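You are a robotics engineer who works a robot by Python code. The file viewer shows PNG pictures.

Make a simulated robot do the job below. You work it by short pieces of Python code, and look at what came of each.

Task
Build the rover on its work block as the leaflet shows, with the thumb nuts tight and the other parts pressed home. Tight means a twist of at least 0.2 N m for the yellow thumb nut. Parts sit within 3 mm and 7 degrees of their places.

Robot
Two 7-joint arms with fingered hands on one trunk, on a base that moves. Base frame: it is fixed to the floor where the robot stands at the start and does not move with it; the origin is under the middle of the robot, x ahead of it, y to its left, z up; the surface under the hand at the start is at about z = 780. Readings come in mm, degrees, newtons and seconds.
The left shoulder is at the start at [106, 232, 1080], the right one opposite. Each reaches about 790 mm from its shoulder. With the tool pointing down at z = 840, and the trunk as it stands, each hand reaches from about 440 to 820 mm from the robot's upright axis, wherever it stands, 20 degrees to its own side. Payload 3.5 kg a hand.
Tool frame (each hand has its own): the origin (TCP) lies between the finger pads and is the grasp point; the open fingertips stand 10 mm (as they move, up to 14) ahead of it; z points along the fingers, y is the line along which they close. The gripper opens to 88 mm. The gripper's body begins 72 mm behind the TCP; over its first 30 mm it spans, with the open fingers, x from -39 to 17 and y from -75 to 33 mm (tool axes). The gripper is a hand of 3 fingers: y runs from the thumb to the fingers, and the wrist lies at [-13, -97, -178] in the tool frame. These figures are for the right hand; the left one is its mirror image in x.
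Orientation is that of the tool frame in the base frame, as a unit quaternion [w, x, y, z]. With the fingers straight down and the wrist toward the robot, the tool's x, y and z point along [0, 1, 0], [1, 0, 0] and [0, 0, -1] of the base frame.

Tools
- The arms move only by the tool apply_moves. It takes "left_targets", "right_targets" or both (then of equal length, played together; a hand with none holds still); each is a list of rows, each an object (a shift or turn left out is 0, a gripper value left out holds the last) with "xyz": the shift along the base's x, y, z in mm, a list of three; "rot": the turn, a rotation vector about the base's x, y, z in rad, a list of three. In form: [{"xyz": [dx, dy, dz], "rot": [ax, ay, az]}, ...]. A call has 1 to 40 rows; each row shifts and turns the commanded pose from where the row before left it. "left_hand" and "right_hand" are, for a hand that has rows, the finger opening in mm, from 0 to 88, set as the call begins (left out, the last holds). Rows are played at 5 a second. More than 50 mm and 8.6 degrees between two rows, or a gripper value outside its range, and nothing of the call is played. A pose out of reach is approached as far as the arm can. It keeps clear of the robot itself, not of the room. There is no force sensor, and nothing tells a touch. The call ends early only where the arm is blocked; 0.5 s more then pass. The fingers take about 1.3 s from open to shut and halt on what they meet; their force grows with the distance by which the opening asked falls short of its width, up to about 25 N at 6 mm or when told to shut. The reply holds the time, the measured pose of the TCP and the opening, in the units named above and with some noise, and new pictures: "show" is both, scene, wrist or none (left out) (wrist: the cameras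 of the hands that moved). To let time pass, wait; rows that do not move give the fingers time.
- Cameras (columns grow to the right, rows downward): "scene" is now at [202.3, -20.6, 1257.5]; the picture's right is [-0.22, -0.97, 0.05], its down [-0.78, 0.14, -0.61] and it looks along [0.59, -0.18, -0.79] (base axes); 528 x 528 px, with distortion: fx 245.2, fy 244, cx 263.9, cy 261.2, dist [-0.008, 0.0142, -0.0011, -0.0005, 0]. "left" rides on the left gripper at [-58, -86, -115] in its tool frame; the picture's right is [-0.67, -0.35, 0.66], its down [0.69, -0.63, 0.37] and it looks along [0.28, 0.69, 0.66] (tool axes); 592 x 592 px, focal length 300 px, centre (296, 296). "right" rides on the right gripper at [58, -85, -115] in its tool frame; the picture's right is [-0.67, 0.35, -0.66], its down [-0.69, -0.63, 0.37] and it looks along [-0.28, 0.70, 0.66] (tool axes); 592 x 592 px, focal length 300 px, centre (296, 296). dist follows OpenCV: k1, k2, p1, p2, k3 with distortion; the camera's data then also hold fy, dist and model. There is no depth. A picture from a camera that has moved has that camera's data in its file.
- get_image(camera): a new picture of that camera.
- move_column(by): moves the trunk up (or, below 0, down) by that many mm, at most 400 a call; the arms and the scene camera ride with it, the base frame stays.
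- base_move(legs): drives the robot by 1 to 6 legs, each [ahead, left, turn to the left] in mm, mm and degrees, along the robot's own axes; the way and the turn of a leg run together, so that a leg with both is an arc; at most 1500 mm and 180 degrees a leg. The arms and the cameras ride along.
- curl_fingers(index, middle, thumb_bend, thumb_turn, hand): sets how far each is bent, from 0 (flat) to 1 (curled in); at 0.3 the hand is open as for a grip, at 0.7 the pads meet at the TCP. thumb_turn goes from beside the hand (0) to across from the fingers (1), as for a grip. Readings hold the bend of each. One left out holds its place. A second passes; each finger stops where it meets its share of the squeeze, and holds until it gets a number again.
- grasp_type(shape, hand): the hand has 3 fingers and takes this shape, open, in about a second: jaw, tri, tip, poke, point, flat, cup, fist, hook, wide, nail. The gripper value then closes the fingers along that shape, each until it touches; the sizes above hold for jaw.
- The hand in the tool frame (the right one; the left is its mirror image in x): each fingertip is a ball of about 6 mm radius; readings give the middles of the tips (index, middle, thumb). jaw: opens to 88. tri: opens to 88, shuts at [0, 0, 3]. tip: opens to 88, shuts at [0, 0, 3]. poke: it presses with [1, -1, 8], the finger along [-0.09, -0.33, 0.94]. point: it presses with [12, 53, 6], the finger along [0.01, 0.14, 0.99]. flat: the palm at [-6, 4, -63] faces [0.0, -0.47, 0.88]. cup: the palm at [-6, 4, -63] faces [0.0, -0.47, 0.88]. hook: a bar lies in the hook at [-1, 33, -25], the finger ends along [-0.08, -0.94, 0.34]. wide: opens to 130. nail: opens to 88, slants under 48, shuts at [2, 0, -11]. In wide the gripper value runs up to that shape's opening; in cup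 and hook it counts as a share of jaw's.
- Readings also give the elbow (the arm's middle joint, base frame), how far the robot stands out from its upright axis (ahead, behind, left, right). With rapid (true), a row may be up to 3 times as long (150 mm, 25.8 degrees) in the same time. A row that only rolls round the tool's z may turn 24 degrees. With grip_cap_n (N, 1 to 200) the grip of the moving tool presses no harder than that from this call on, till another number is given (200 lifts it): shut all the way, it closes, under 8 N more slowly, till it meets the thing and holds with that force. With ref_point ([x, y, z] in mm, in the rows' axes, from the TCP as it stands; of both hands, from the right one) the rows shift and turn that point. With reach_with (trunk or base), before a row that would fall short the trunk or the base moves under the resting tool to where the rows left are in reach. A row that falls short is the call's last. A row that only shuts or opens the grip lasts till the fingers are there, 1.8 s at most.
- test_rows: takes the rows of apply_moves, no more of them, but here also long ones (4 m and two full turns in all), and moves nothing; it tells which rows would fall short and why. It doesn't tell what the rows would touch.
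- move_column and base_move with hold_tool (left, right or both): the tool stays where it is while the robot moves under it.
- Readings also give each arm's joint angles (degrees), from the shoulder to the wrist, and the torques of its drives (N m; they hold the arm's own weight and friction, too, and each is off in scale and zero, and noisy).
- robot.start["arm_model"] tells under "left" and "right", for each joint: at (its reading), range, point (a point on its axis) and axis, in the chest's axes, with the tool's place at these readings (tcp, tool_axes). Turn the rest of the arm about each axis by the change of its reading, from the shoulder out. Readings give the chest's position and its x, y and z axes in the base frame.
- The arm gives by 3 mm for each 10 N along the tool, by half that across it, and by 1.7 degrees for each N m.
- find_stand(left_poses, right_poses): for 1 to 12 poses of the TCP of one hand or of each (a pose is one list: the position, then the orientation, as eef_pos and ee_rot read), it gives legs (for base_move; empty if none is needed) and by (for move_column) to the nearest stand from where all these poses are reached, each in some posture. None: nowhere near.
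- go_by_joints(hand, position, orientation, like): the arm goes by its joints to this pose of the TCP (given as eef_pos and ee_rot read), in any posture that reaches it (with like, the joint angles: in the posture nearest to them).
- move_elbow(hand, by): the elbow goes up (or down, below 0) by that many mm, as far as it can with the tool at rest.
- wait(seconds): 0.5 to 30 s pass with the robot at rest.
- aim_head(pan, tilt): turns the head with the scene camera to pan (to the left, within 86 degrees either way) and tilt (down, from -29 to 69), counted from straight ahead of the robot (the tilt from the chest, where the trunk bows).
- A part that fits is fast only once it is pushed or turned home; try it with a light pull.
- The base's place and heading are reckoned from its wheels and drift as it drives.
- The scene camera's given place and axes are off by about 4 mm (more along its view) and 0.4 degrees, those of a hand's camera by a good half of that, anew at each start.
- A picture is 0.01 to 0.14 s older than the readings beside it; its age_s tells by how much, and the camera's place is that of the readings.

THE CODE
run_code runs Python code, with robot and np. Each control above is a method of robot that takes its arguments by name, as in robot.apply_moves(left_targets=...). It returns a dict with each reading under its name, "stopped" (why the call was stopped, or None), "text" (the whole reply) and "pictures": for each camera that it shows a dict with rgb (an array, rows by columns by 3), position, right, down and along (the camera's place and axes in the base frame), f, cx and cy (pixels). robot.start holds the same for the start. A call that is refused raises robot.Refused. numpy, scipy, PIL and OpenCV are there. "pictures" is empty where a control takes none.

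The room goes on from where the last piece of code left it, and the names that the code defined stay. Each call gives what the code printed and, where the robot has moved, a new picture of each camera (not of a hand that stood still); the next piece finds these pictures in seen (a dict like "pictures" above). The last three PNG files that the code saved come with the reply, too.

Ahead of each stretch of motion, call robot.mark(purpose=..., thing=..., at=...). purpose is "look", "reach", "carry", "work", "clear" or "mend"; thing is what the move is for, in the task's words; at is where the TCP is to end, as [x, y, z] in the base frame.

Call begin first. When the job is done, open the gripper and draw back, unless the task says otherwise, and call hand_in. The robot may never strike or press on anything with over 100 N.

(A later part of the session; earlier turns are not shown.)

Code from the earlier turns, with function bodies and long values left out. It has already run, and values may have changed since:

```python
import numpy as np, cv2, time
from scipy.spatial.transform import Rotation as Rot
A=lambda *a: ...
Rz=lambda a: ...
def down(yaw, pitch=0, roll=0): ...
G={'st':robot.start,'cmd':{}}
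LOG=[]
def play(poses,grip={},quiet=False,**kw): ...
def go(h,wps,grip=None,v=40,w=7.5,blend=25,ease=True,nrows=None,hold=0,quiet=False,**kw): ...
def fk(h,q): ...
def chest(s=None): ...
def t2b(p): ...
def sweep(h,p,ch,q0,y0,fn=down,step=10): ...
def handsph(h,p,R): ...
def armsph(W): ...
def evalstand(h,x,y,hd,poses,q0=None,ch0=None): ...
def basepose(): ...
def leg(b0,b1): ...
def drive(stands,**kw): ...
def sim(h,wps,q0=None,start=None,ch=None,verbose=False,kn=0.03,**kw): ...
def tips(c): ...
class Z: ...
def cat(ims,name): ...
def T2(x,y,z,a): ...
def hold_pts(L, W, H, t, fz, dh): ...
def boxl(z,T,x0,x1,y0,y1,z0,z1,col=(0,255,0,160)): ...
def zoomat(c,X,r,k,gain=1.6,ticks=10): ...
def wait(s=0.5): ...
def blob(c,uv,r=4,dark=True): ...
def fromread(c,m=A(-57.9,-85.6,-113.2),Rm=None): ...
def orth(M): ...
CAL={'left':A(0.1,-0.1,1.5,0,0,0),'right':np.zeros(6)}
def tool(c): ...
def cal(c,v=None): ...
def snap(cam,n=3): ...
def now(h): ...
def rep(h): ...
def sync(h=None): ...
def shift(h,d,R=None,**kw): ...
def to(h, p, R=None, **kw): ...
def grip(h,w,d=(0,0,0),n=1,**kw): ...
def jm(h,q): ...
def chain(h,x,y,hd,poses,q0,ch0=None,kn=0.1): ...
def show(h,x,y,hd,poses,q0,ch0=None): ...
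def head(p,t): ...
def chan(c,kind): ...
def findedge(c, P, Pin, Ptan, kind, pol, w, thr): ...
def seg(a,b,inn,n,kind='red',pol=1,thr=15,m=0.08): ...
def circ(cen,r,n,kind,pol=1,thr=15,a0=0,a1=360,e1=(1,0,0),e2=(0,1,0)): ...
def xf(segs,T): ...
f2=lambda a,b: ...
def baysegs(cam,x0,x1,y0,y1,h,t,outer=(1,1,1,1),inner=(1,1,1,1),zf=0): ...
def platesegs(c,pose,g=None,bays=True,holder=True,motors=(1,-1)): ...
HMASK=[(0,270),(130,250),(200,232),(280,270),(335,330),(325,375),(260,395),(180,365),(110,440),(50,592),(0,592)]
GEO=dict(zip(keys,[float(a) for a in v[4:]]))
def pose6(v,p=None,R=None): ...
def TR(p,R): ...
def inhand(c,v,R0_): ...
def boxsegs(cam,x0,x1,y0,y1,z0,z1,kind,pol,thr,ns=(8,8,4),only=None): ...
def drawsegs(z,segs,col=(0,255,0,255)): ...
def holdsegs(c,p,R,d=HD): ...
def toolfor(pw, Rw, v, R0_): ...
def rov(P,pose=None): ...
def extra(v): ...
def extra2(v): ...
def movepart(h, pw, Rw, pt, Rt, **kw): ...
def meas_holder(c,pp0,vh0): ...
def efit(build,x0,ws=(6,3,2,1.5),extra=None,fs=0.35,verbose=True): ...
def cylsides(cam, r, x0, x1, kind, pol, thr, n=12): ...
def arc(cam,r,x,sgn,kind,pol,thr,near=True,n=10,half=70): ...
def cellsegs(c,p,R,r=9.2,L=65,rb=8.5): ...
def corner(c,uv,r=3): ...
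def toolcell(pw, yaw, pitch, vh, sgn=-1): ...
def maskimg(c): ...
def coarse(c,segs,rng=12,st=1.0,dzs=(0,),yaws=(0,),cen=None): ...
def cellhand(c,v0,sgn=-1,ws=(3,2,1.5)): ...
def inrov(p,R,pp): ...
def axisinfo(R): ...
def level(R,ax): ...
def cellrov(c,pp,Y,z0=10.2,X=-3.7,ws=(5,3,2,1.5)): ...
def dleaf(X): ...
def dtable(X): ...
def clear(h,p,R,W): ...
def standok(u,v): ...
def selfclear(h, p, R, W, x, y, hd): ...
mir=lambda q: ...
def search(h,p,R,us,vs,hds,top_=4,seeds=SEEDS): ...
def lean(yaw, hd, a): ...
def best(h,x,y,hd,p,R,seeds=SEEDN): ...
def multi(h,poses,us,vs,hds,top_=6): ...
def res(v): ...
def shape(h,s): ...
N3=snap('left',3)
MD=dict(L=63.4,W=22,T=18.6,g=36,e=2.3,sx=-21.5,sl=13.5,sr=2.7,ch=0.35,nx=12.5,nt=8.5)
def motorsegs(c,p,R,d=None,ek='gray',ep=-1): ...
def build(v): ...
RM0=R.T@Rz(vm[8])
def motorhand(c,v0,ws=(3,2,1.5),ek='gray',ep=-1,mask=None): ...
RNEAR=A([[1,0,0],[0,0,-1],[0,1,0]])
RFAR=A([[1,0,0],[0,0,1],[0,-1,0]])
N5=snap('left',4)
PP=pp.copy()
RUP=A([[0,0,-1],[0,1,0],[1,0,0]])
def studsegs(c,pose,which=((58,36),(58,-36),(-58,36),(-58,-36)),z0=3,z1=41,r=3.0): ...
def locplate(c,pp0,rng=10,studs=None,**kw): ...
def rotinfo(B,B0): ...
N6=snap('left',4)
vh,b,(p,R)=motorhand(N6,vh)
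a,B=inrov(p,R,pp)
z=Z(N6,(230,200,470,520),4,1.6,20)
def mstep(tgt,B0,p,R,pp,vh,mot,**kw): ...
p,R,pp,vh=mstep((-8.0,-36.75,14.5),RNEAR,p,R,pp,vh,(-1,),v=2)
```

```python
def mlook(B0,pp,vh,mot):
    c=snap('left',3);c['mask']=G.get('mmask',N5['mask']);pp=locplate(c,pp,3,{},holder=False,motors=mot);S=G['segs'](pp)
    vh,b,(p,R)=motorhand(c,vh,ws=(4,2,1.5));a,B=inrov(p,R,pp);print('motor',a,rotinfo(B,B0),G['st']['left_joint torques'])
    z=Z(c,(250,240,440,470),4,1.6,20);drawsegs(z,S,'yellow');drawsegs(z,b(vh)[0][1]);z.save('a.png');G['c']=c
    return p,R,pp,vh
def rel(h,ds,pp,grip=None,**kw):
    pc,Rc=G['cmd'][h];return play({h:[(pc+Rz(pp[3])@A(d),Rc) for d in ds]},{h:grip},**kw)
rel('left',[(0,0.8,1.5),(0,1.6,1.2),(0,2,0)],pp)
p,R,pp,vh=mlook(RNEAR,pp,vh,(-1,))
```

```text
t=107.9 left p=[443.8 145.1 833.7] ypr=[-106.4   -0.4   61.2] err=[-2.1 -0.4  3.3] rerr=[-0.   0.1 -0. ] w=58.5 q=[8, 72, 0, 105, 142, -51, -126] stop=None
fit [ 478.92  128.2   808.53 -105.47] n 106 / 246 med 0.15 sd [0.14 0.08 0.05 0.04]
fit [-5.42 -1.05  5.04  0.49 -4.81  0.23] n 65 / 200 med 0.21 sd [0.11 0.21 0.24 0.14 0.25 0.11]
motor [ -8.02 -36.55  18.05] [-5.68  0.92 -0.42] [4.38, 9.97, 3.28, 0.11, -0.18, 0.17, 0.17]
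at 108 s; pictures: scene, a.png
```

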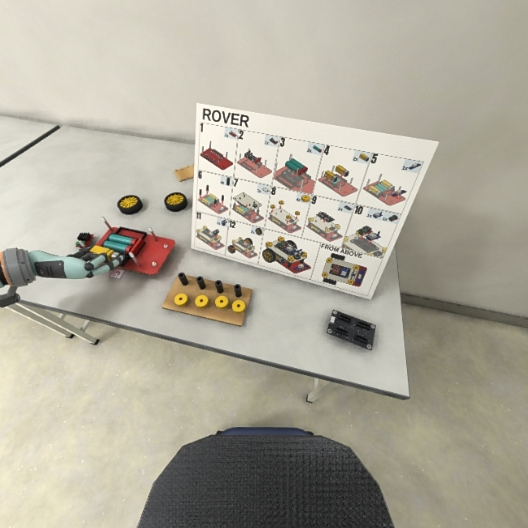

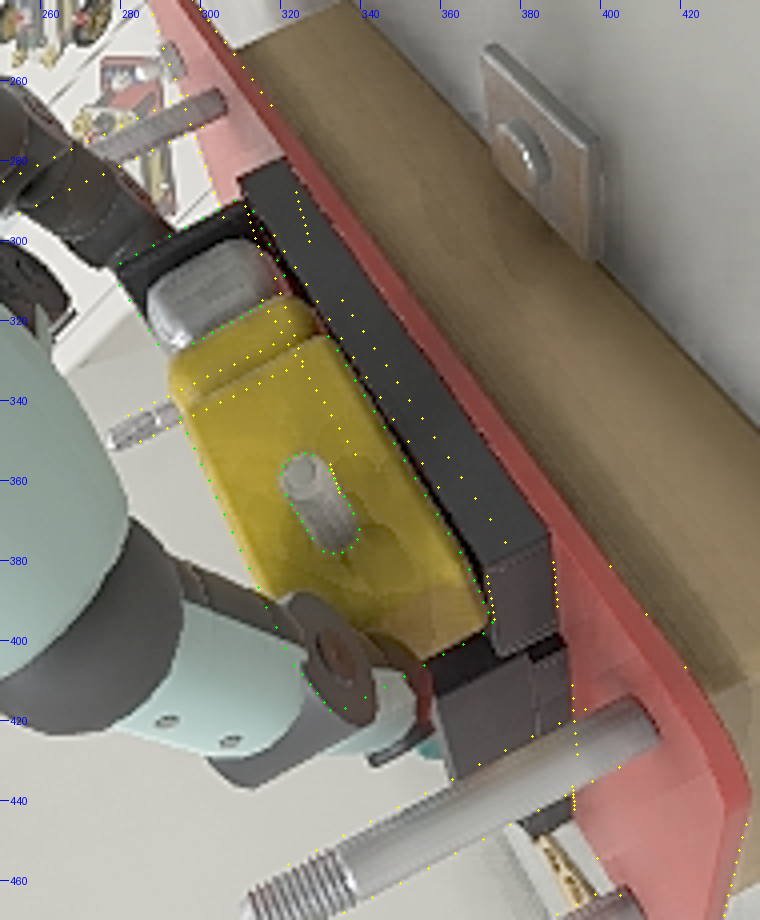

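```python
robot.mark(purpose="mend",thing="front motor",at=[444,146,826])
rel('left',[(0,0,3),(0,0,5.5)],pp,quiet=True)
p,R,pp,vh=mlook(RNEAR,pp,vh,(-1,))
p,R,pp,vh=mstep((-7.8,-36.1,19.5),RNEAR,p,R,pp,vh,(-1,),v=3,w=3)
```

```text
fit [ 479.33  128.68  808.71 -105.44] n 113 / 246 med 0.22 sd [0.12 0.07 0.05 0.04]
fit [-6.25 -1.15  5.67  0.71 -0.37 -0.27] n 65 / 200 med 0.24 sd [0.11 0.2  0.24 0.14 0.27 0.12]
motor [ -8.78 -35.86  20.53] [-1.23  0.7   0.14] [6.24, 11.44, 5.26, 1.56, 0.38, 0.39, 0.04]
t=109.3 left p=[445.  145.2 836.3] ypr=[-106.2    0.2   62.3] err=[-0.2  0.4  1.4] rerr=[0.1 0.2 0.3] w=58.5 q=[7, 71, 1, 105, 142, -51, -127] stop=None
fit [ 480.58  127.52  809.11 -105.46] n 116 / 246 med 0.23 sd [0.14 0.08 0.04 0.04]
fit [-6.38 -1.39  5.4   0.84 -0.06 -0.01] n 57 / 200 med 0.17 sd [0.1  0.19 0.23 0.14 0.24 0.12]
motor [ -8.91 -37.15  19.02] [0.19 0.21 0.11] [5.37, 9.95, 5.0, 1.29, 0.41, 0.33, 0.09]
at 109 s; pictures: scene, a.png
```

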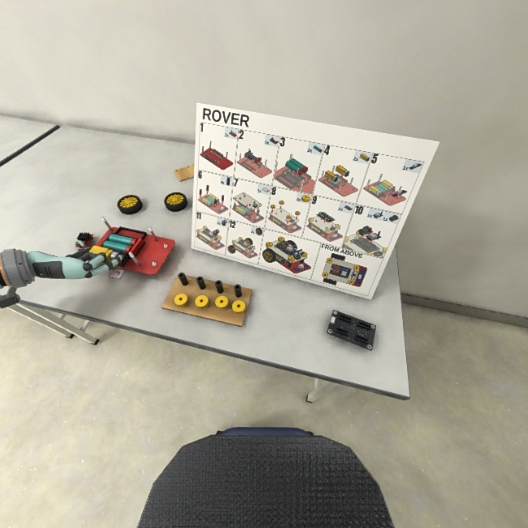

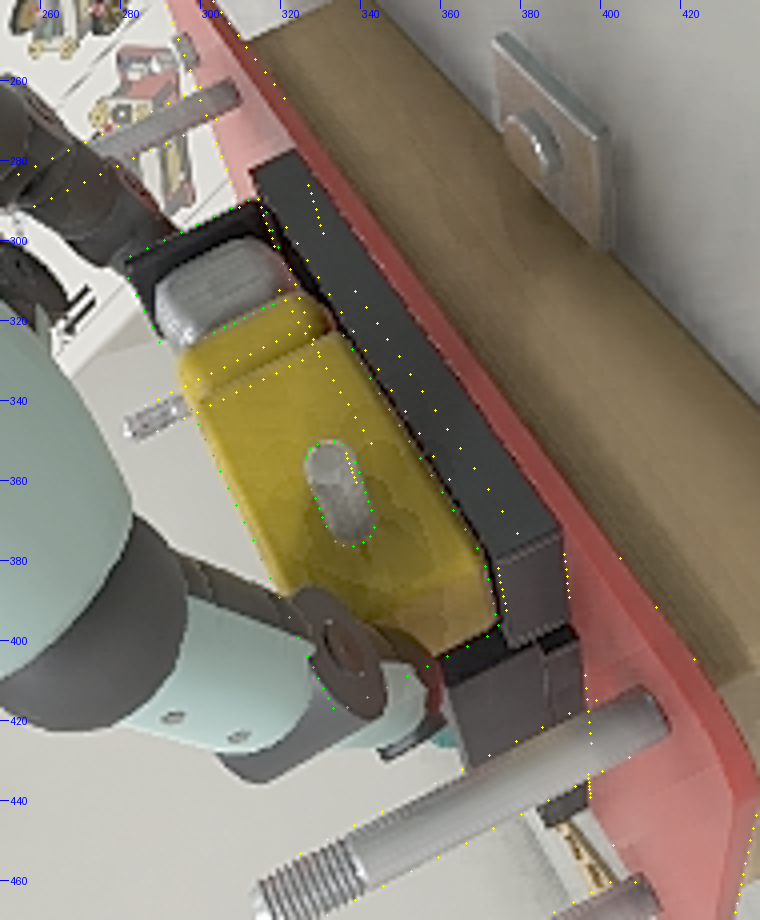

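```python
print([r['left_fingertips'] for r in LOG[-7:]])
def motorhand(c,v0,ws=(3,2,1.5),ek='gray',ep=-1,mask=None):
    c2=dict(c);c2['mask']=mask or G.get('hmask',N3['mask']);v0=A(v0)
    b=lambda v:[(c2,motorsegs(c2,*inhand(c2,v,RM0),None,ek,ep))]
    v=efit(b,v0,ws=ws,extra=lambda v:np.r_[(v[1]-G['my'])*6.0,(v[3]-0.2)*0.5,(v[5]-v0[5])*0.3]);return v,b,inhand(c2,v,RM0)
G['my']=-0.2
def lowsegs(c,pose,sg=-1):
    g=GEO;yo=sg*(g['my1']+g['mt']);x0=g['mx0']-g['mt'];x1=g['mx1']+g['mt'];h=g['mh']
    S=[seg((x0,yo,0),(x1,yo,0),(0,0,-1),16,'red',1,15),seg((x1,yo,0),(x1,yo,h),(1,0,0),6,'red',1,15,m=.15),seg((x0,yo,0),(x0,sg*25,0),(-1,0,0),8,'red',1,15),
       seg((-58,sg*48.7,-3),(88,sg*48.7,-3),(0,0,1),24,'red',1,12),seg((-69.8,-38,-3),(-69.8,38,-3),(0,0,1),10,'red',1,12),seg((99.5,-38,0),(99.5,-5,0),(0,0,-1),6,'red',1,12)]
    return xf(S,T2(*pose))+studsegs(c,pose,z0=14,z1=31,r=2.95)+studsegs(c,pose,((-58,sg*36),(58,sg*36)),z0=2,z1=8,r=2.95)
c=G['c'] if False else snap('left',4);c['mask']=N5['mask']
for cc,p0 in ((N6,A(480.3,128.4,808,-105.6)),(c,pp)):
    q=efit(lambda v:[(cc,lowsegs(cc,v))],p0,ws=(3,2,1.5));vh,b,(p,R)=motorhand(cc,A(-5.9,-0.2,6.8,0.2,0.5,-0.3));a,B=inrov(p,R,q);print(a,rotinfo(B,RNEAR))
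pp=q
z=Z(c,(260,220,460,510),4.5,1.6,20);drawsegs(z,lowsegs(c,q),'yellow');drawsegs(z,b(vh)[0][1]);z.save('a.png')
```

```text
[[[-2.0, 32.7, 2.6], [7.3, -1.6, -49.2], [-1.6, -36.8, 2.8]], [[-2.0, 32.7, 2.6], [7.3, -1.6, -49.2], [-1.6, -36.8, 2.8]], [[-2.0, 32.7, 2.6], [7.3, -1.6, -49.2], [-1.6, -36.8, 2.8]], [[-0.7, 33.0, 3.3], [7.3, -1.6, -49.2], [0.0, -37.5, 3.0]], [[-0.7, 33.0, 3.3], [7.3, -1.6, -49.2], [0.0, -37.5, 3.0]], [[-2.4, 32.7, 2.2], [7.3, -1.6, -49.2], [-1.0, -36.6, 2.8]], [[-2.4, 32.7, 2.2], [7.3, -1.6, -49.2], [-1.0, -36.6, 2.8]]]
fit [ 480.24  128.37  807.9  -105.35] n 166 / 214 med 0.21 sd [0.06 0.05 0.03 0.03]
fit [-6.06 -0.2   6.8   0.2   0.73 -0.44] n 60 / 200 med 0.24 sd [0.05 0.05 0.09 0.13 0.18 0.1 ]
[ -7.07 -35.1   23.29] [-0.06 -0.08  0.12]
fit [ 480.53  127.64  809.08 -105.47] n 164 / 214 med 0.21 sd [0.07 0.05 0.03 0.03]
fit [-5.86 -0.2   6.77  0.24 -0.79 -0.27] n 63 / 200 med 0.24 sd [0.06 0.05 0.09 0.12 0.22 0.11]
[ -7.58 -35.64  18.88] [-0.55 -0.3  -0.29]
at 109 s; pictures: a.png
```

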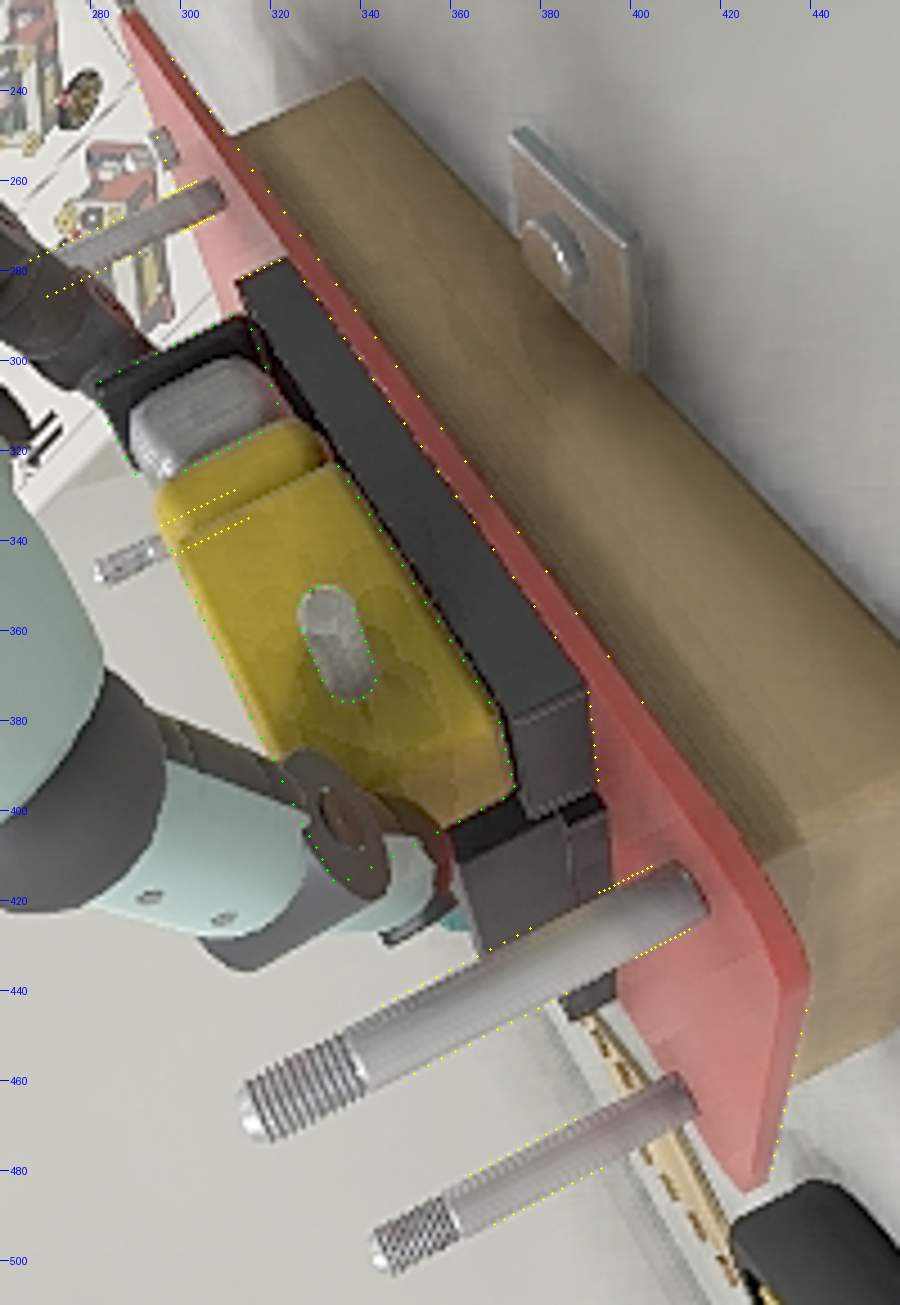

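```python
robot.mark(purpose="work",thing="front motor",at=[444,146,826])
def mlook(B0,pp,vh,sg=-1):
    c=snap('left',3);c['mask']=G.get('mmask',N5['mask']);d,a,s=coarse(c,lowsegs(c,pp,sg),2,0.5,(-1,0,1))
    pp=efit(lambda v:[(c,lowsegs(c,v,sg))],pp+np.r_[d,0],ws=(3,2,1.5),verbose=False)
    vh,b,(p,R)=motorhand(c,vh,ws=(4,2,1.5));a,B=inrov(p,R,pp);print('motor',a,rotinfo(B,B0),pp,G['st']['left_joint torques'])
    z=Z(c,(250,240,440,470),4,1.6,20);drawsegs(z,lowsegs(c,pp,sg),'yellow');drawsegs(z,b(vh)[0][1]);z.save('a.png');G['c']=c
    return p,R,pp,vh
rel('left',[(0,0,-1.5),(0,0,-3),(0,0,-4.5)],pp)
p,R,pp,vh=mlook(RNEAR,pp,vh)
```

```text
t=110.2 left p=[443.9 145.2 831.2] ypr=[-106.3    0.2   62.4] err=[-1.3  0.5  0.8] rerr=[0.  0.1 0.2] w=58.5 q=[7, 70, 0, 104, 142, -51, -128] stop=None
fit [-5.49 -0.2   6.69  0.48  0.97  0.04] n 32 / 200 med 0.07 sd [0.06 0.05 0.09 0.13 0.19 0.15]
motor [ -6.99 -34.88  14.91] [ 1.31  0.04 -0.2 ] [ 478.93  128.33  808.35 -105.59] [4.56, 10.86, 5.14, 1.64, 0.26, 0.43, 0.13]
at 110 s; pictures: scene, left, a.png
```

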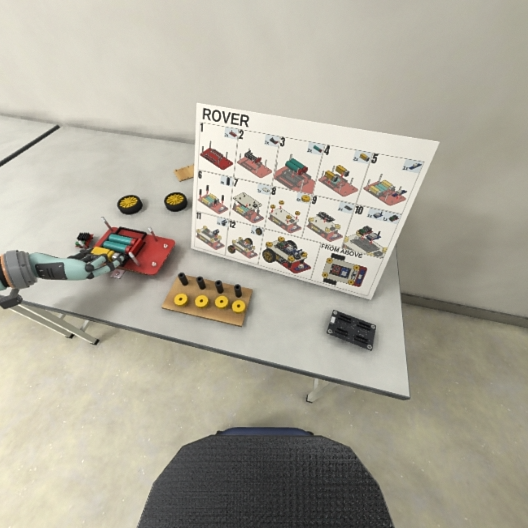

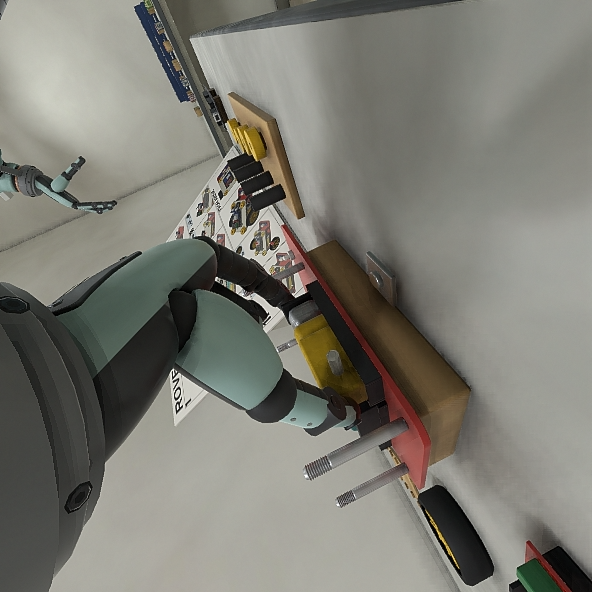

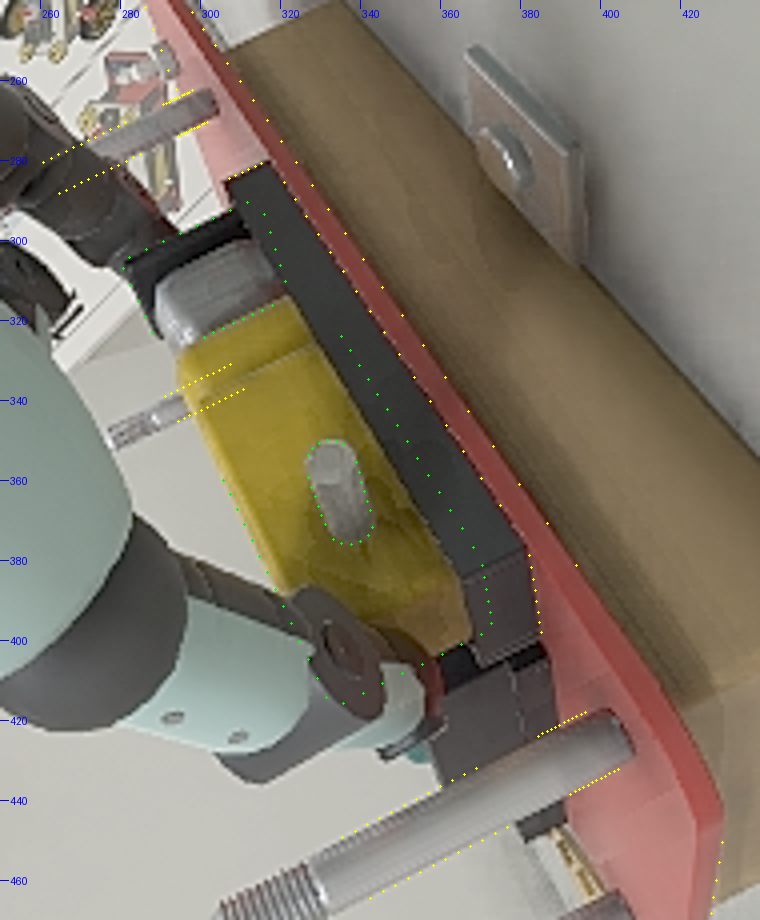

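```python
rel('left',[(0,0,-2),(0,0,-4),(0,0,-6),(0,0,-8)],pp)
p,R,pp,vh=mlook(RNEAR,pp,vh);print(G['st']['left_fingertips'])
```

```text
t=111.3 left p=[444.3 144.7 826.2] ypr=[-106.3    0.1   62.5] err=[-0.9 -0.   3.7] rerr=[ 0.2 -0.1  0.2] w=58.2 q=[8, 69, 0, 104, 141, -51, -128] stop=None
fit [-4.35 -0.2   6.43  0.62  1.47  0.66] n 26 / 200 med 0.06 sd [0.08 0.05 0.12 0.17 0.2  0.15]
motor [ -6.91 -34.71  11.21] [ 1.95  0.84 -0.31] [ 479.51  127.89  808.13 -105.59] [3.59, 9.77, 3.26, 0.31, -0.03, -0.13, 0.17]
[[-1.3, 33.3, 3.6], [7.3, -1.6, -49.2], [-0.6, -37.0, 3.2]]
at 111 s; pictures: scene, left, a.png
```

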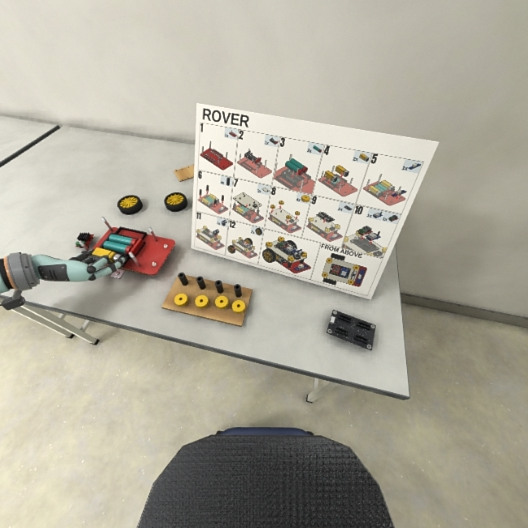

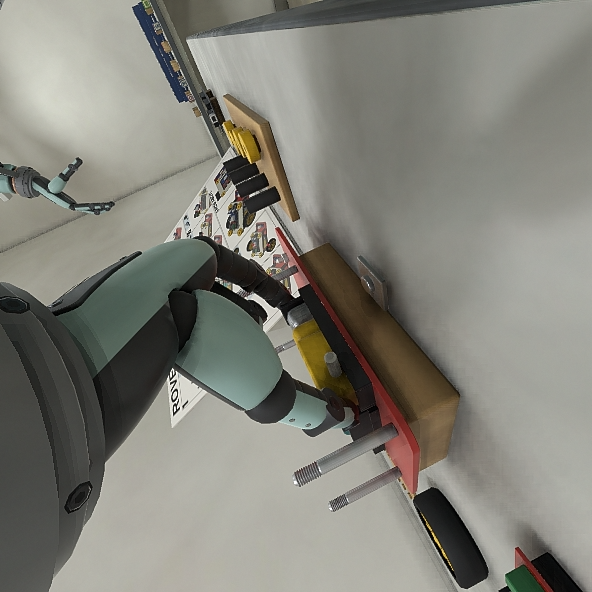

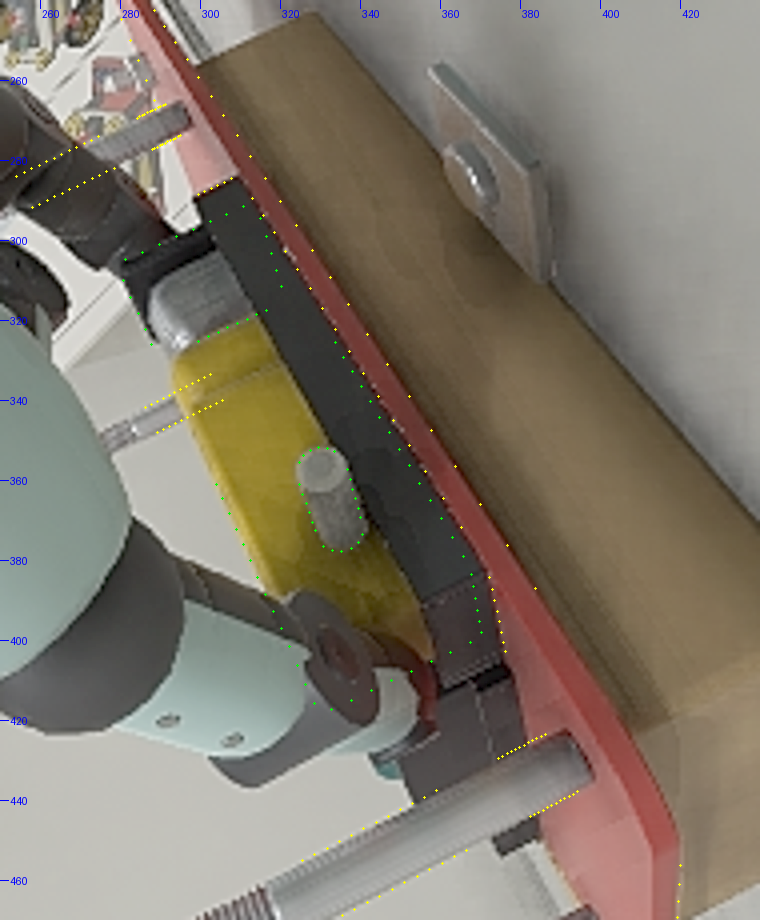

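```python
rel('left',[(0,0,-2.5),(0,0,-2.5)],pp);p,R,pp,vh=mlook(RNEAR,pp,vh)
rel('left',[(0,0,4),(0,0,8),(0,0,9.5)],pp);p,R,pp,vh=mlook(RNEAR,pp,vh+A(-1.5,0,0.5,0,0,0))
```

```text
t=111.8 left p=[443.4 145.  824.5] ypr=[-106.5    0.2   62.8] err=[-1.8  0.2  4.6] rerr=[-0.1 -0.3 -0. ] w=58.1 q=[8, 68, 0, 103, 142, -52, -129] stop=None
fit [-2.86 -0.21  6.18  0.58  0.67  0.54] n 33 / 200 med 0.18 sd [0.1  0.05 0.11 0.16 0.48 0.19]
motor [ -6.83 -34.57  11.05] [ 1.38  0.55 -0.58] [ 478.91  128.08  808.1  -105.56] [1.41, 8.77, 0.72, 0.38, -0.7, -0.82, 0.33]
t=112.6 left p=[444.6 144.7 830.9] ypr=[-106.7    0.2   62.5] err=[-0.6 -0.   1.4] rerr=[ 0.  -0.  -0.2] w=58.2 q=[8, 69, 1, 104, 142, -52, -128] stop=None
fit [-6.08 -0.2   6.9   0.52  0.68 -0.68] n 29 / 200 med 0.04 sd [0.06 0.05 0.09 0.14 0.19 0.14]
motor [ -6.95 -34.56  13.63] [ 1.13 -0.55 -0.2 ] [ 479.27  127.98  808.66 -105.56] [5.68, 10.83, 5.11, 1.65, 0.45, 0.23, 0.07]
at 113 s; pictures: scene, left, a.png
```

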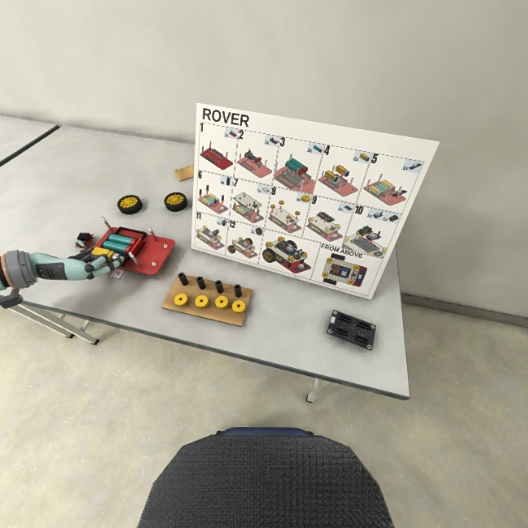

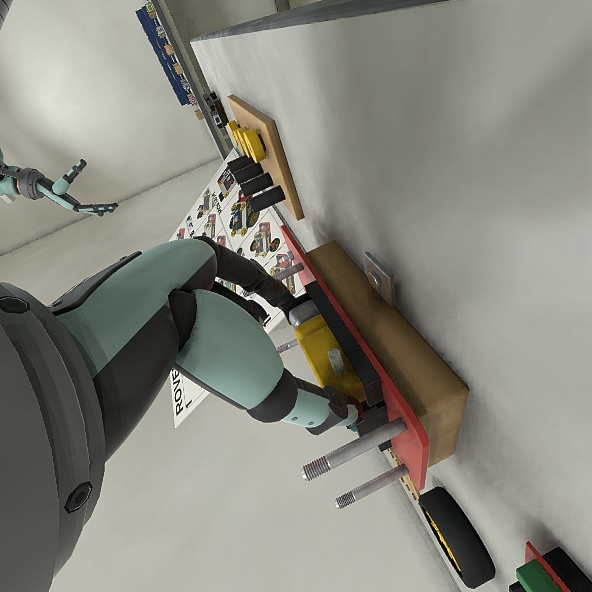

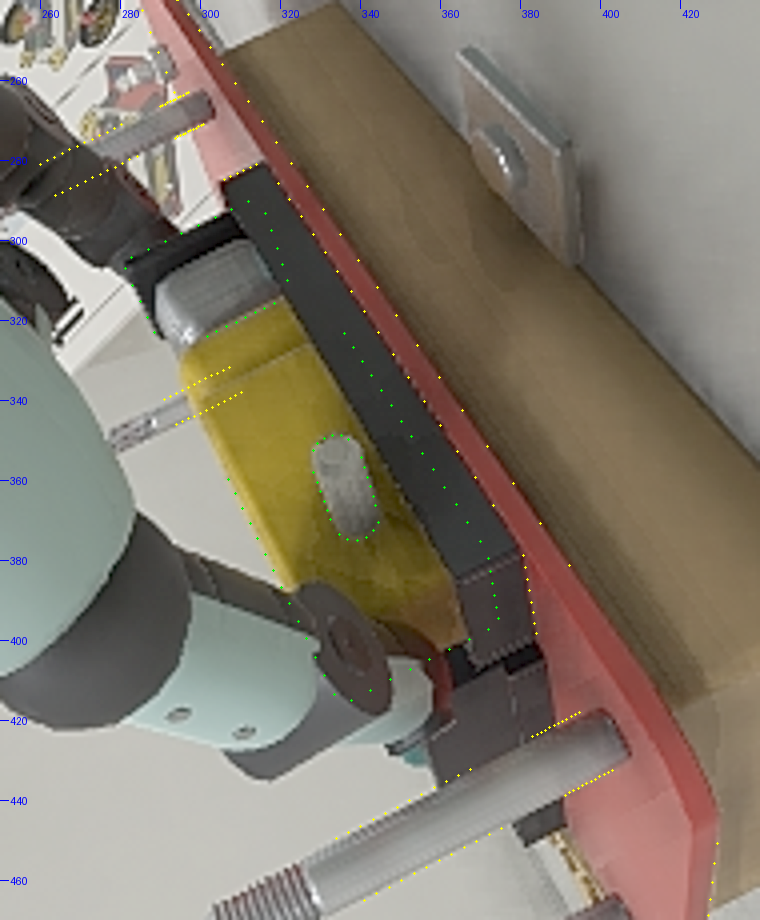

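```python
def force(h,r,r0):
    q=A(r[h+'_joint angles']);p,R,pts,axs=fk(h,q);cp,cR=chest(r)
    J=np.cross(axs,p-pts)/1000;dt=A(r[h+'_joint torques'])-A(r0[h+'_joint torques'])
    w=1/A(1,1,0.7,0.6,0.25,0.25,0.15)
    F=np.linalg.lstsq(J*w[:,None],dt*w,rcond=None)[0];return (cR@F).round(1)
for r in LOG[-8:]: print(r['t'],force('left',r,LOG[-5]))
i0=[i for i,r in enumerate(LOG) if r['t']==34.9][0]
for r in LOG[i0:i0+5]: print('holder',r['t'],force('left',r,LOG[i0]))
i0=[i for i,r in enumerate(LOG) if r['t']==58.7][0]
for r in LOG[i0:i0+3]: print('cell',r['t'],force('left',r,LOG[i0]))
```

```text
106.9 [-1.4  0.6 -4.1]
107.9 [ 2.3  0.2 -5. ]
108.8 [-0.5  0.5  1.4]
109.3 [0. 0. 0.]
110.2 [-1.2  1.   0.5]
111.3 [-1.   0.9 -4.1]
111.8 [ -1.5  -1.  -10.1]
112.6 [-1.6  0.4  1.2]
holder 34.9 [0. 0. 0.]
holder 36.0 [-0.3 -0.7 -7.5]
holder 37.3 [  0.1   0.8 -13. ]
holder 37.8 [  0.    0.9 -19.2]
holder 39.2 [-0.2  0.6 -2.7]
cell 58.7 [0. 0. 0.]
cell 62.1 [-2.5 -1.2 -8.8]
cell 63.0 [ -2.2   0.3 -15.3]
at 113 s; pictures: none, as the robot has not moved
```

```python
r0=G['st']
rel('left',[(0,0,-3),(0,0,-6),(0,0,-9),(0,0,-12),(0,0,-14),(0,0,-14)],pp);print(force('left',G['st'],r0),G['st']['left_fingertips'])
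p,R,pp,vh=mlook(RNEAR,pp-A(0,0,0.5,0),A(-1,-0.2,5.8,0.5,0.7,0.5))
```

```text
t=114.0 left p=[445.4 146.  823.3] ypr=[-106.4    0.2   62.9] err=[0.2 1.3 7.9] rerr=[-0.1 -0.4  0.1] w=57.6 q=[8, 68, -1, 103, 142, -52, -130] stop=None
[  1.3  -0.9 -17.9] [[1.7, 32.6, 2.1], [7.3, -1.6, -49.2], [2.5, -37.7, 3.4]]
fit [-1.4  -0.2   5.58  0.47  0.25  0.6 ] n 30 / 200 med 0.09 sd [0.1  0.05 0.11 0.19 0.51 0.24]
motor [ -6.93 -34.68  10.98] [ 1.12  0.53 -0.56] [ 481.14  128.99  808.56 -105.57] [-1.16, 8.39, -1.81, -1.13, -1.35, -1.07, 0.49]
at 114 s; pictures: scene, left, a.png
```

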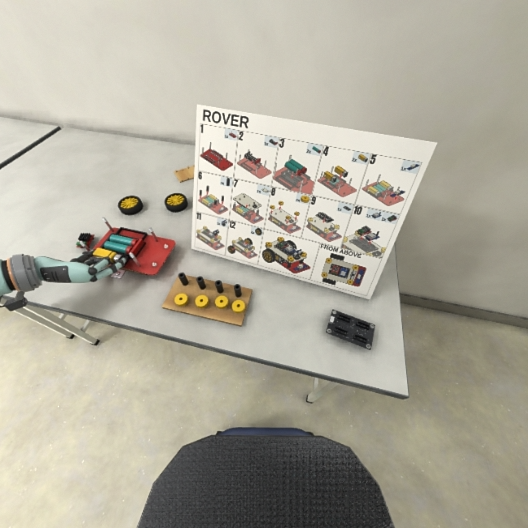

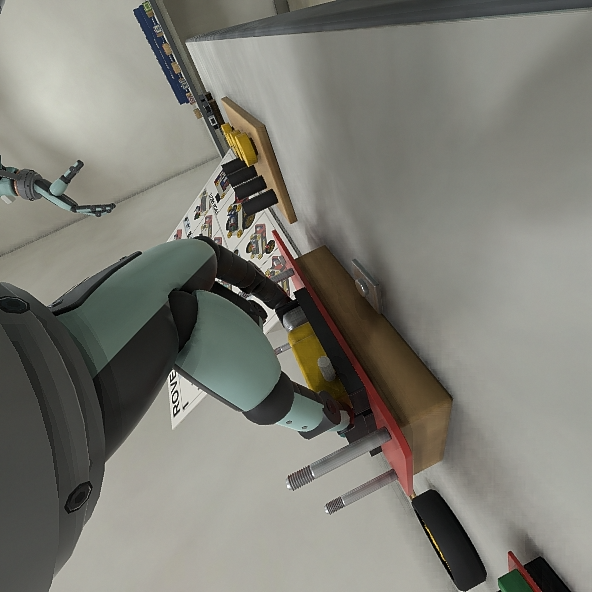

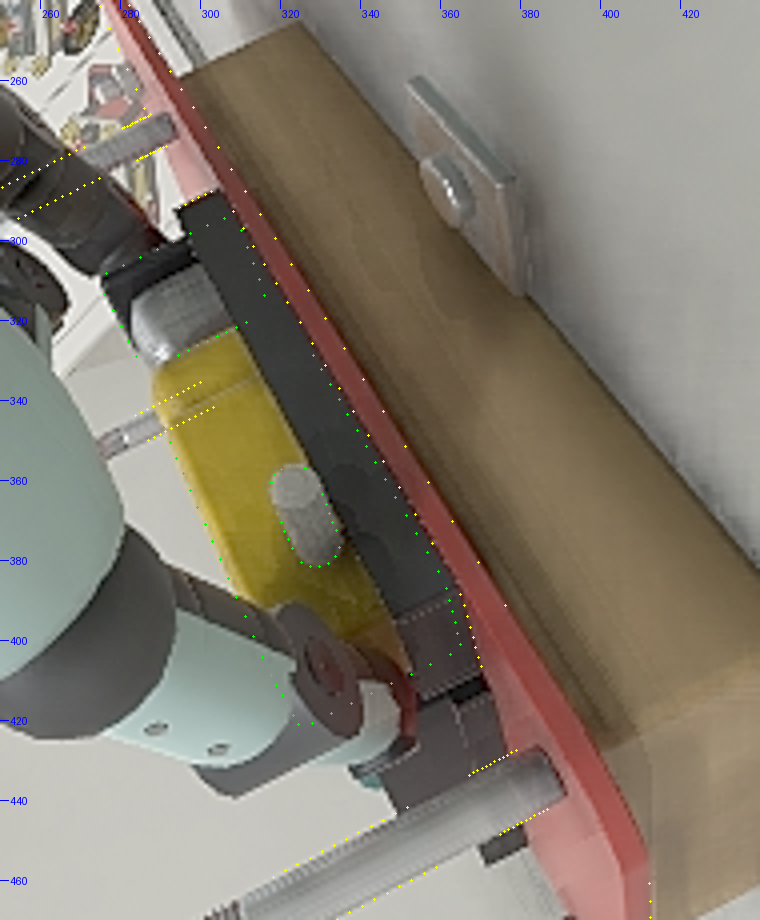

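```python
rel('left',[(0,0,5),(0,0,10),(0,0,13),(0,0,14)],pp);print(force('left',G['st'],r0),G['st']['left_fingertips'])
p,R,pp,vh=mlook(RNEAR,pp,A(-6.2,-0.2,6.9,0.5,0.7,0))
```

```text
t=115.0 left p=[444.8 144.5 828.4] ypr=[-106.7    0.1   62.4] err=[-0.4 -0.2 -1. ] rerr=[ 0.1  0.1 -0.2] w=58.0 q=[8, 70, 0, 104, 142, -52, -128] stop=None
[ 0.9 -0.3 -0.5] [[-1.0, 33.7, 3.6], [7.3, -1.6, -49.2], [-4.5, -37.9, 2.3]]
fit [-6.8  -0.2   6.79  0.23  0.38 -2.12] n 27 / 200 med 0.04 sd [0.07 0.05 0.11 0.15 0.2  0.15]
motor [ -7.14 -34.81  12.51] [ 0.67 -1.86  0.26] [ 479.2   127.65  806.7  -105.61] [5.78, 10.3, 5.01, 1.32, 0.52, 0.27, 0.08]
at 115 s; pictures: scene, left, a.png
```

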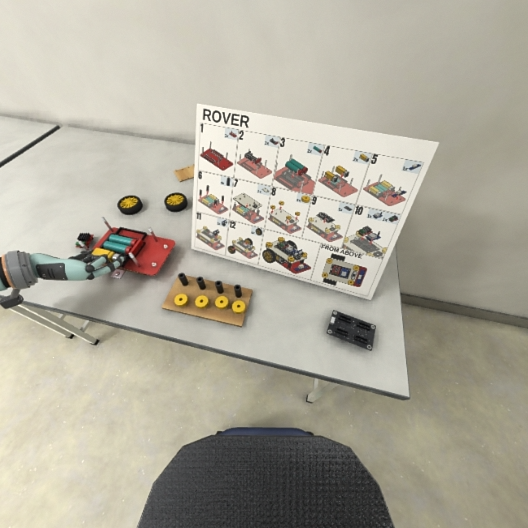

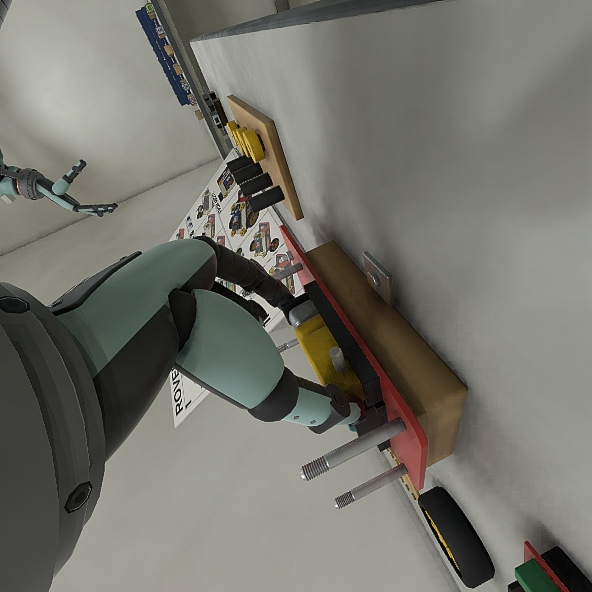

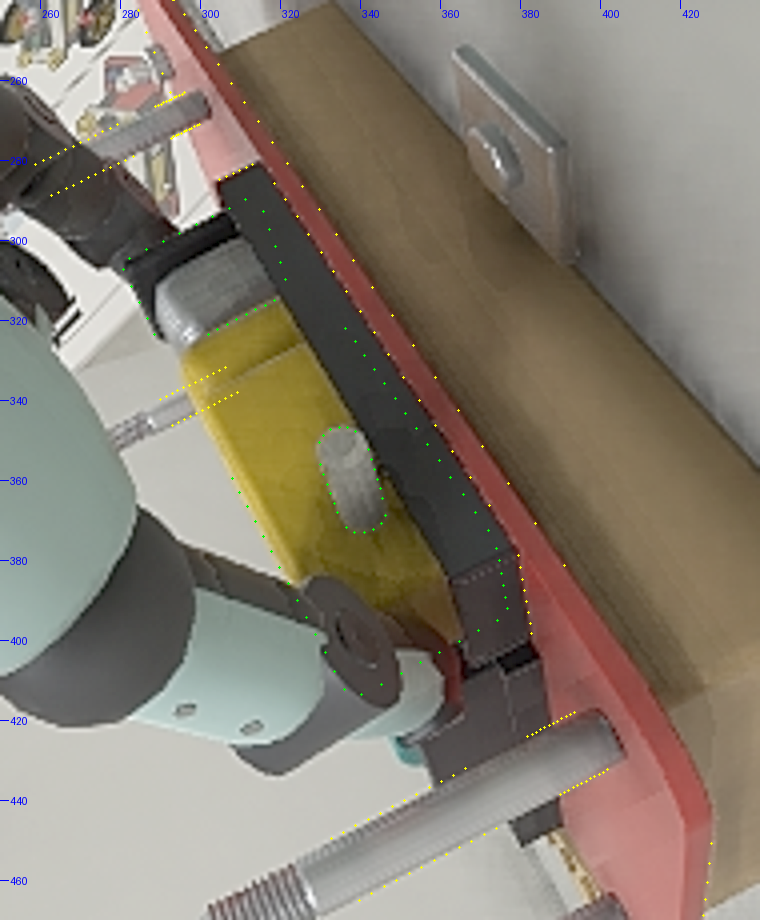

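```python
rel('left',[(0,0,-3),(0,0,-6),(0,0,-7),(0,0,-5)],pp,quiet=True)
robot.mark(purpose="clear",thing="front motor",at=[400,130,900])
grip('left',66)
pc,Rc=G['cmd']['left']
go('left',[(pc+Rz(pp[3])@A(3,-22,22),Rc)],v=15)
c=snap('left',3);c['mask']=[HMASK,[(270,370),(330,380),(365,410),(365,440),(300,445)]]
pp=locplate(c,pp,3,{},holder=False,motors=())
def motorrov(c,pp,sg):
    B0=RNEAR if sg<0 else RFAR
    b=lambda v:[(c,motorsegs(c,rov(v[:3],pp),Rz(pp[3])@Rot.from_rotvec(np.radians(v[3:6])).as_matrix()@B0))]
    v=efit(b,A(-7.9,sg*36.65,11,0,0,0),ws=(4,2,1.5),extra=lambda v:A((v[1]-sg*36.65)*2,v[5]*1,v[3]*0.5));return v,b
for k in ('L','W','g','sx','sl','sr','nx'): MD[k]*=0.987
v,b=motorrov(c,pp,-1)
z=Z(c,(260,220,500,520),3.5,1.6,20);drawsegs(z,b(v)[0][1]);z.save('a.png')
```

```text
t=117.2 left p=[446.1 146.  825.2] ypr=[-106.7    0.3   62.4] err=[0.8 1.2 0.8] rerr=[-0.   0.1 -0.2] w=64.2 q=[8, 69, 0, 103, 142, -52, -129] stop=None
tips [[-0.8, 36.9, 2.9], [7.3, -1.6, -49.2], [-1.4, -41.5, 2.0]]
t=118.5 left p=[422.4 148.7 846.1] ypr=[-106.7    0.1   62.5] err=[-0.8  0.9 -0.3] rerr=[ 0.1 -0.1 -0.2] w=65.5 q=[1, 71, 6, 108, 144, -51, -127] stop=None
fit [ 479.49  128.33  808.32 -105.68] n 115 / 204 med 0.24 sd [0.13 0.07 0.05 0.04]
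fit [ -7.13 -36.69  11.09   0.54   0.24   0.01] n 45 / 200 med 0.04 sd [0.08 0.13 0.08 0.18 0.24 0.16]
at 118 s; pictures: scene, left, a.png
```

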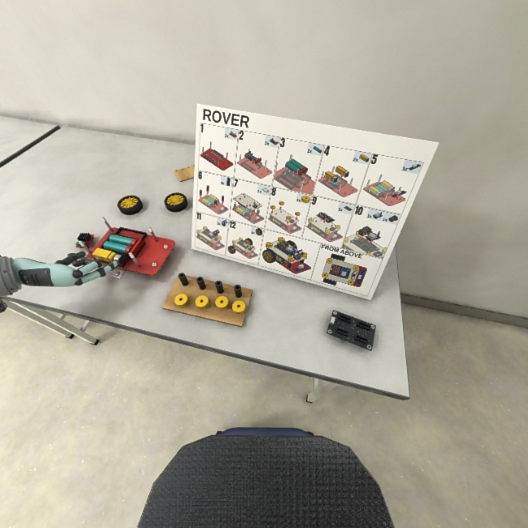

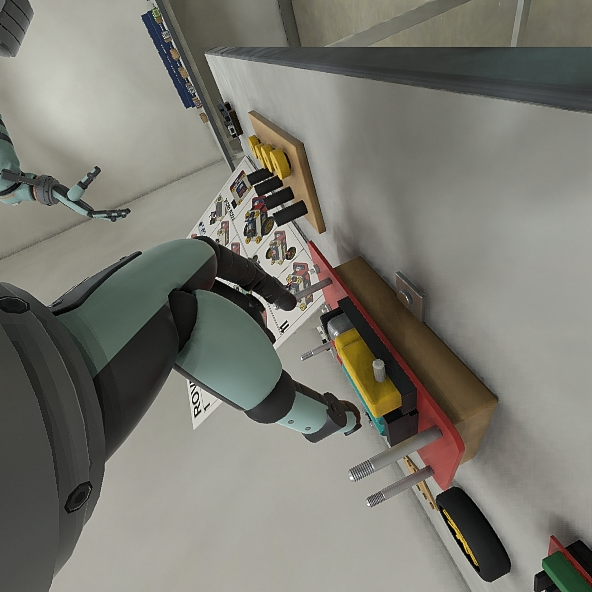

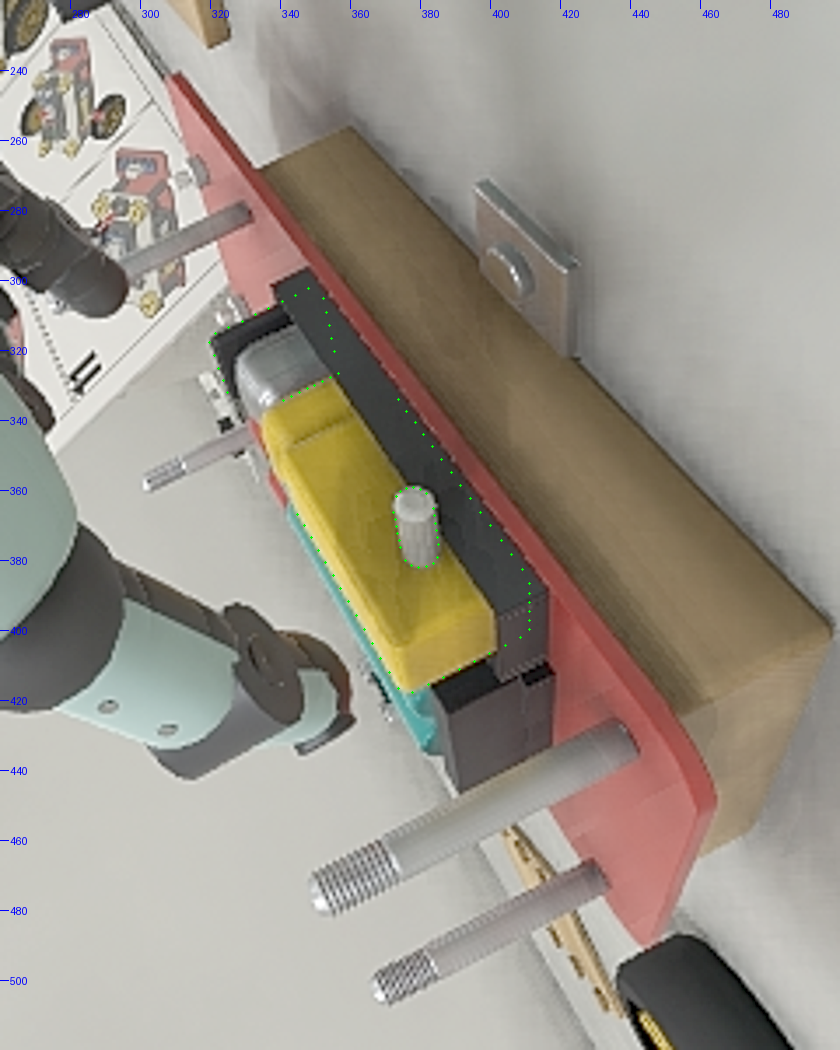

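```python
CAL['left'][0]=0.3
OFF=A(2,6,0)
m2=A(665,-335,792)+OFF;ls=A(647,-490,795)+OFF
print('both');res=multi(['left','right'],[(m2,lean(88,-2,35)),(ls,down(106))],(-420,-460,-500,-550),(-280,-330,-380,-430,-480),(-15,0,15,30,45))
print('left only');res=multi('left',[(m2,lean(88,-2,35))],(-420,-460,-500,-550),(-280,-330,-380,-430,-480),(0,15,30,45),8)
print('left both');res=multi('left',[(m2,lean(88,-2,28))],(-420,-460,-500,-550),(-280,-330,-380,-430,-480),(0,15,30,45),5)
```

```text
both
(23, (-420, -430, 30), [(27, 38, 185, [70, 5, 12, 49, 0, -137, 90]), (24, 15, 153, [75, 1, -41, 65, 76, -82, 7])])
(22, (-500, -380, 15), [(22, 38, 168, [64, 3, 29, 62, -11, -142, 89]), (26, 60, 167, [98, 3, -78, 50, 117, -57, -17])])
(21, (-460, -380, 15), [(21, 30, 140, [58, 2, 29, 75, -12, -143, 83]), (25, 28, 164, [98, 2, -79, 56, 112, -54, -9])])
(20, (-460, -380, 30), [(20, 25, 158, [73, -3, 17, 47, -5, -140, 96]), (28, 43, 144, [63, 5, -32, 80, 76, -96, 9])])
(18, (-420, -380, 30), [(18, 38, 130, [64, -5, 17, 63, -8, -142, 88]), (26, 14, 133, [63, 3, -36, 83, 73, -95, 14])])
(17, (-420, -330, 15), [(17, 15, 320, [106, 60, -118, 95, 127, -120, 155]), (21, 12, 130, [71, -2, -50, 78, 80, -86, 10])])
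left only
(30, (-460, -480, 15), [(30, 38, 245, [65, 23, 18, 47, 5, -134, 88])])
(27, (-420, -430, 30), [(27, 38, 185, [70, 5, 12, 49, 0, -137, 90])])
(27, (-420, -480, 15), [(27, 38, 225, [58, 21, 22, 62, 4, -137, 82])])
(26, (-500, -430, 15), [(26, 38, 219, [68, 14, 22, 48, -2, -138, 92])])
(24, (-460, -430, 15), [(24, 38, 192, [60, 12, 26, 63, -4, -140, 85])])
(22, (-420, -430, 15), [(22, 30, 170, [54, 11, 27, 75, -4, -142, 80])])
(22, (-500, -380, 15), [(22, 38, 168, [64, 3, 29, 62, -11, -142, 89])])
(21, (-460, -380, 15), [(21, 30, 140, [58, 2, 29, 75, -12, -143, 83])])
left both
(37, (-500, -480, 15), [(37, 32, 252, [70, 24, 14, 41, 8, -127, 92])])
(34, (-550, -480, 0), [(34, 44, 279, [60, 34, 26, 48, 8, -130, 90])])
(32, (-420, -480, 30), [(32, 50, 207, [75, 9, 21, 41, -11, -119, 82])])
(31, (-460, -480, 15), [(31, 50, 235, [61, 22, 20, 57, 6, -133, 87])])
(29, (-420, -480, 15), [(29, 48, 214, [55, 21, 24, 69, 6, -135, 82])])
at 118 s; pictures: none, as the robot has not moved
```

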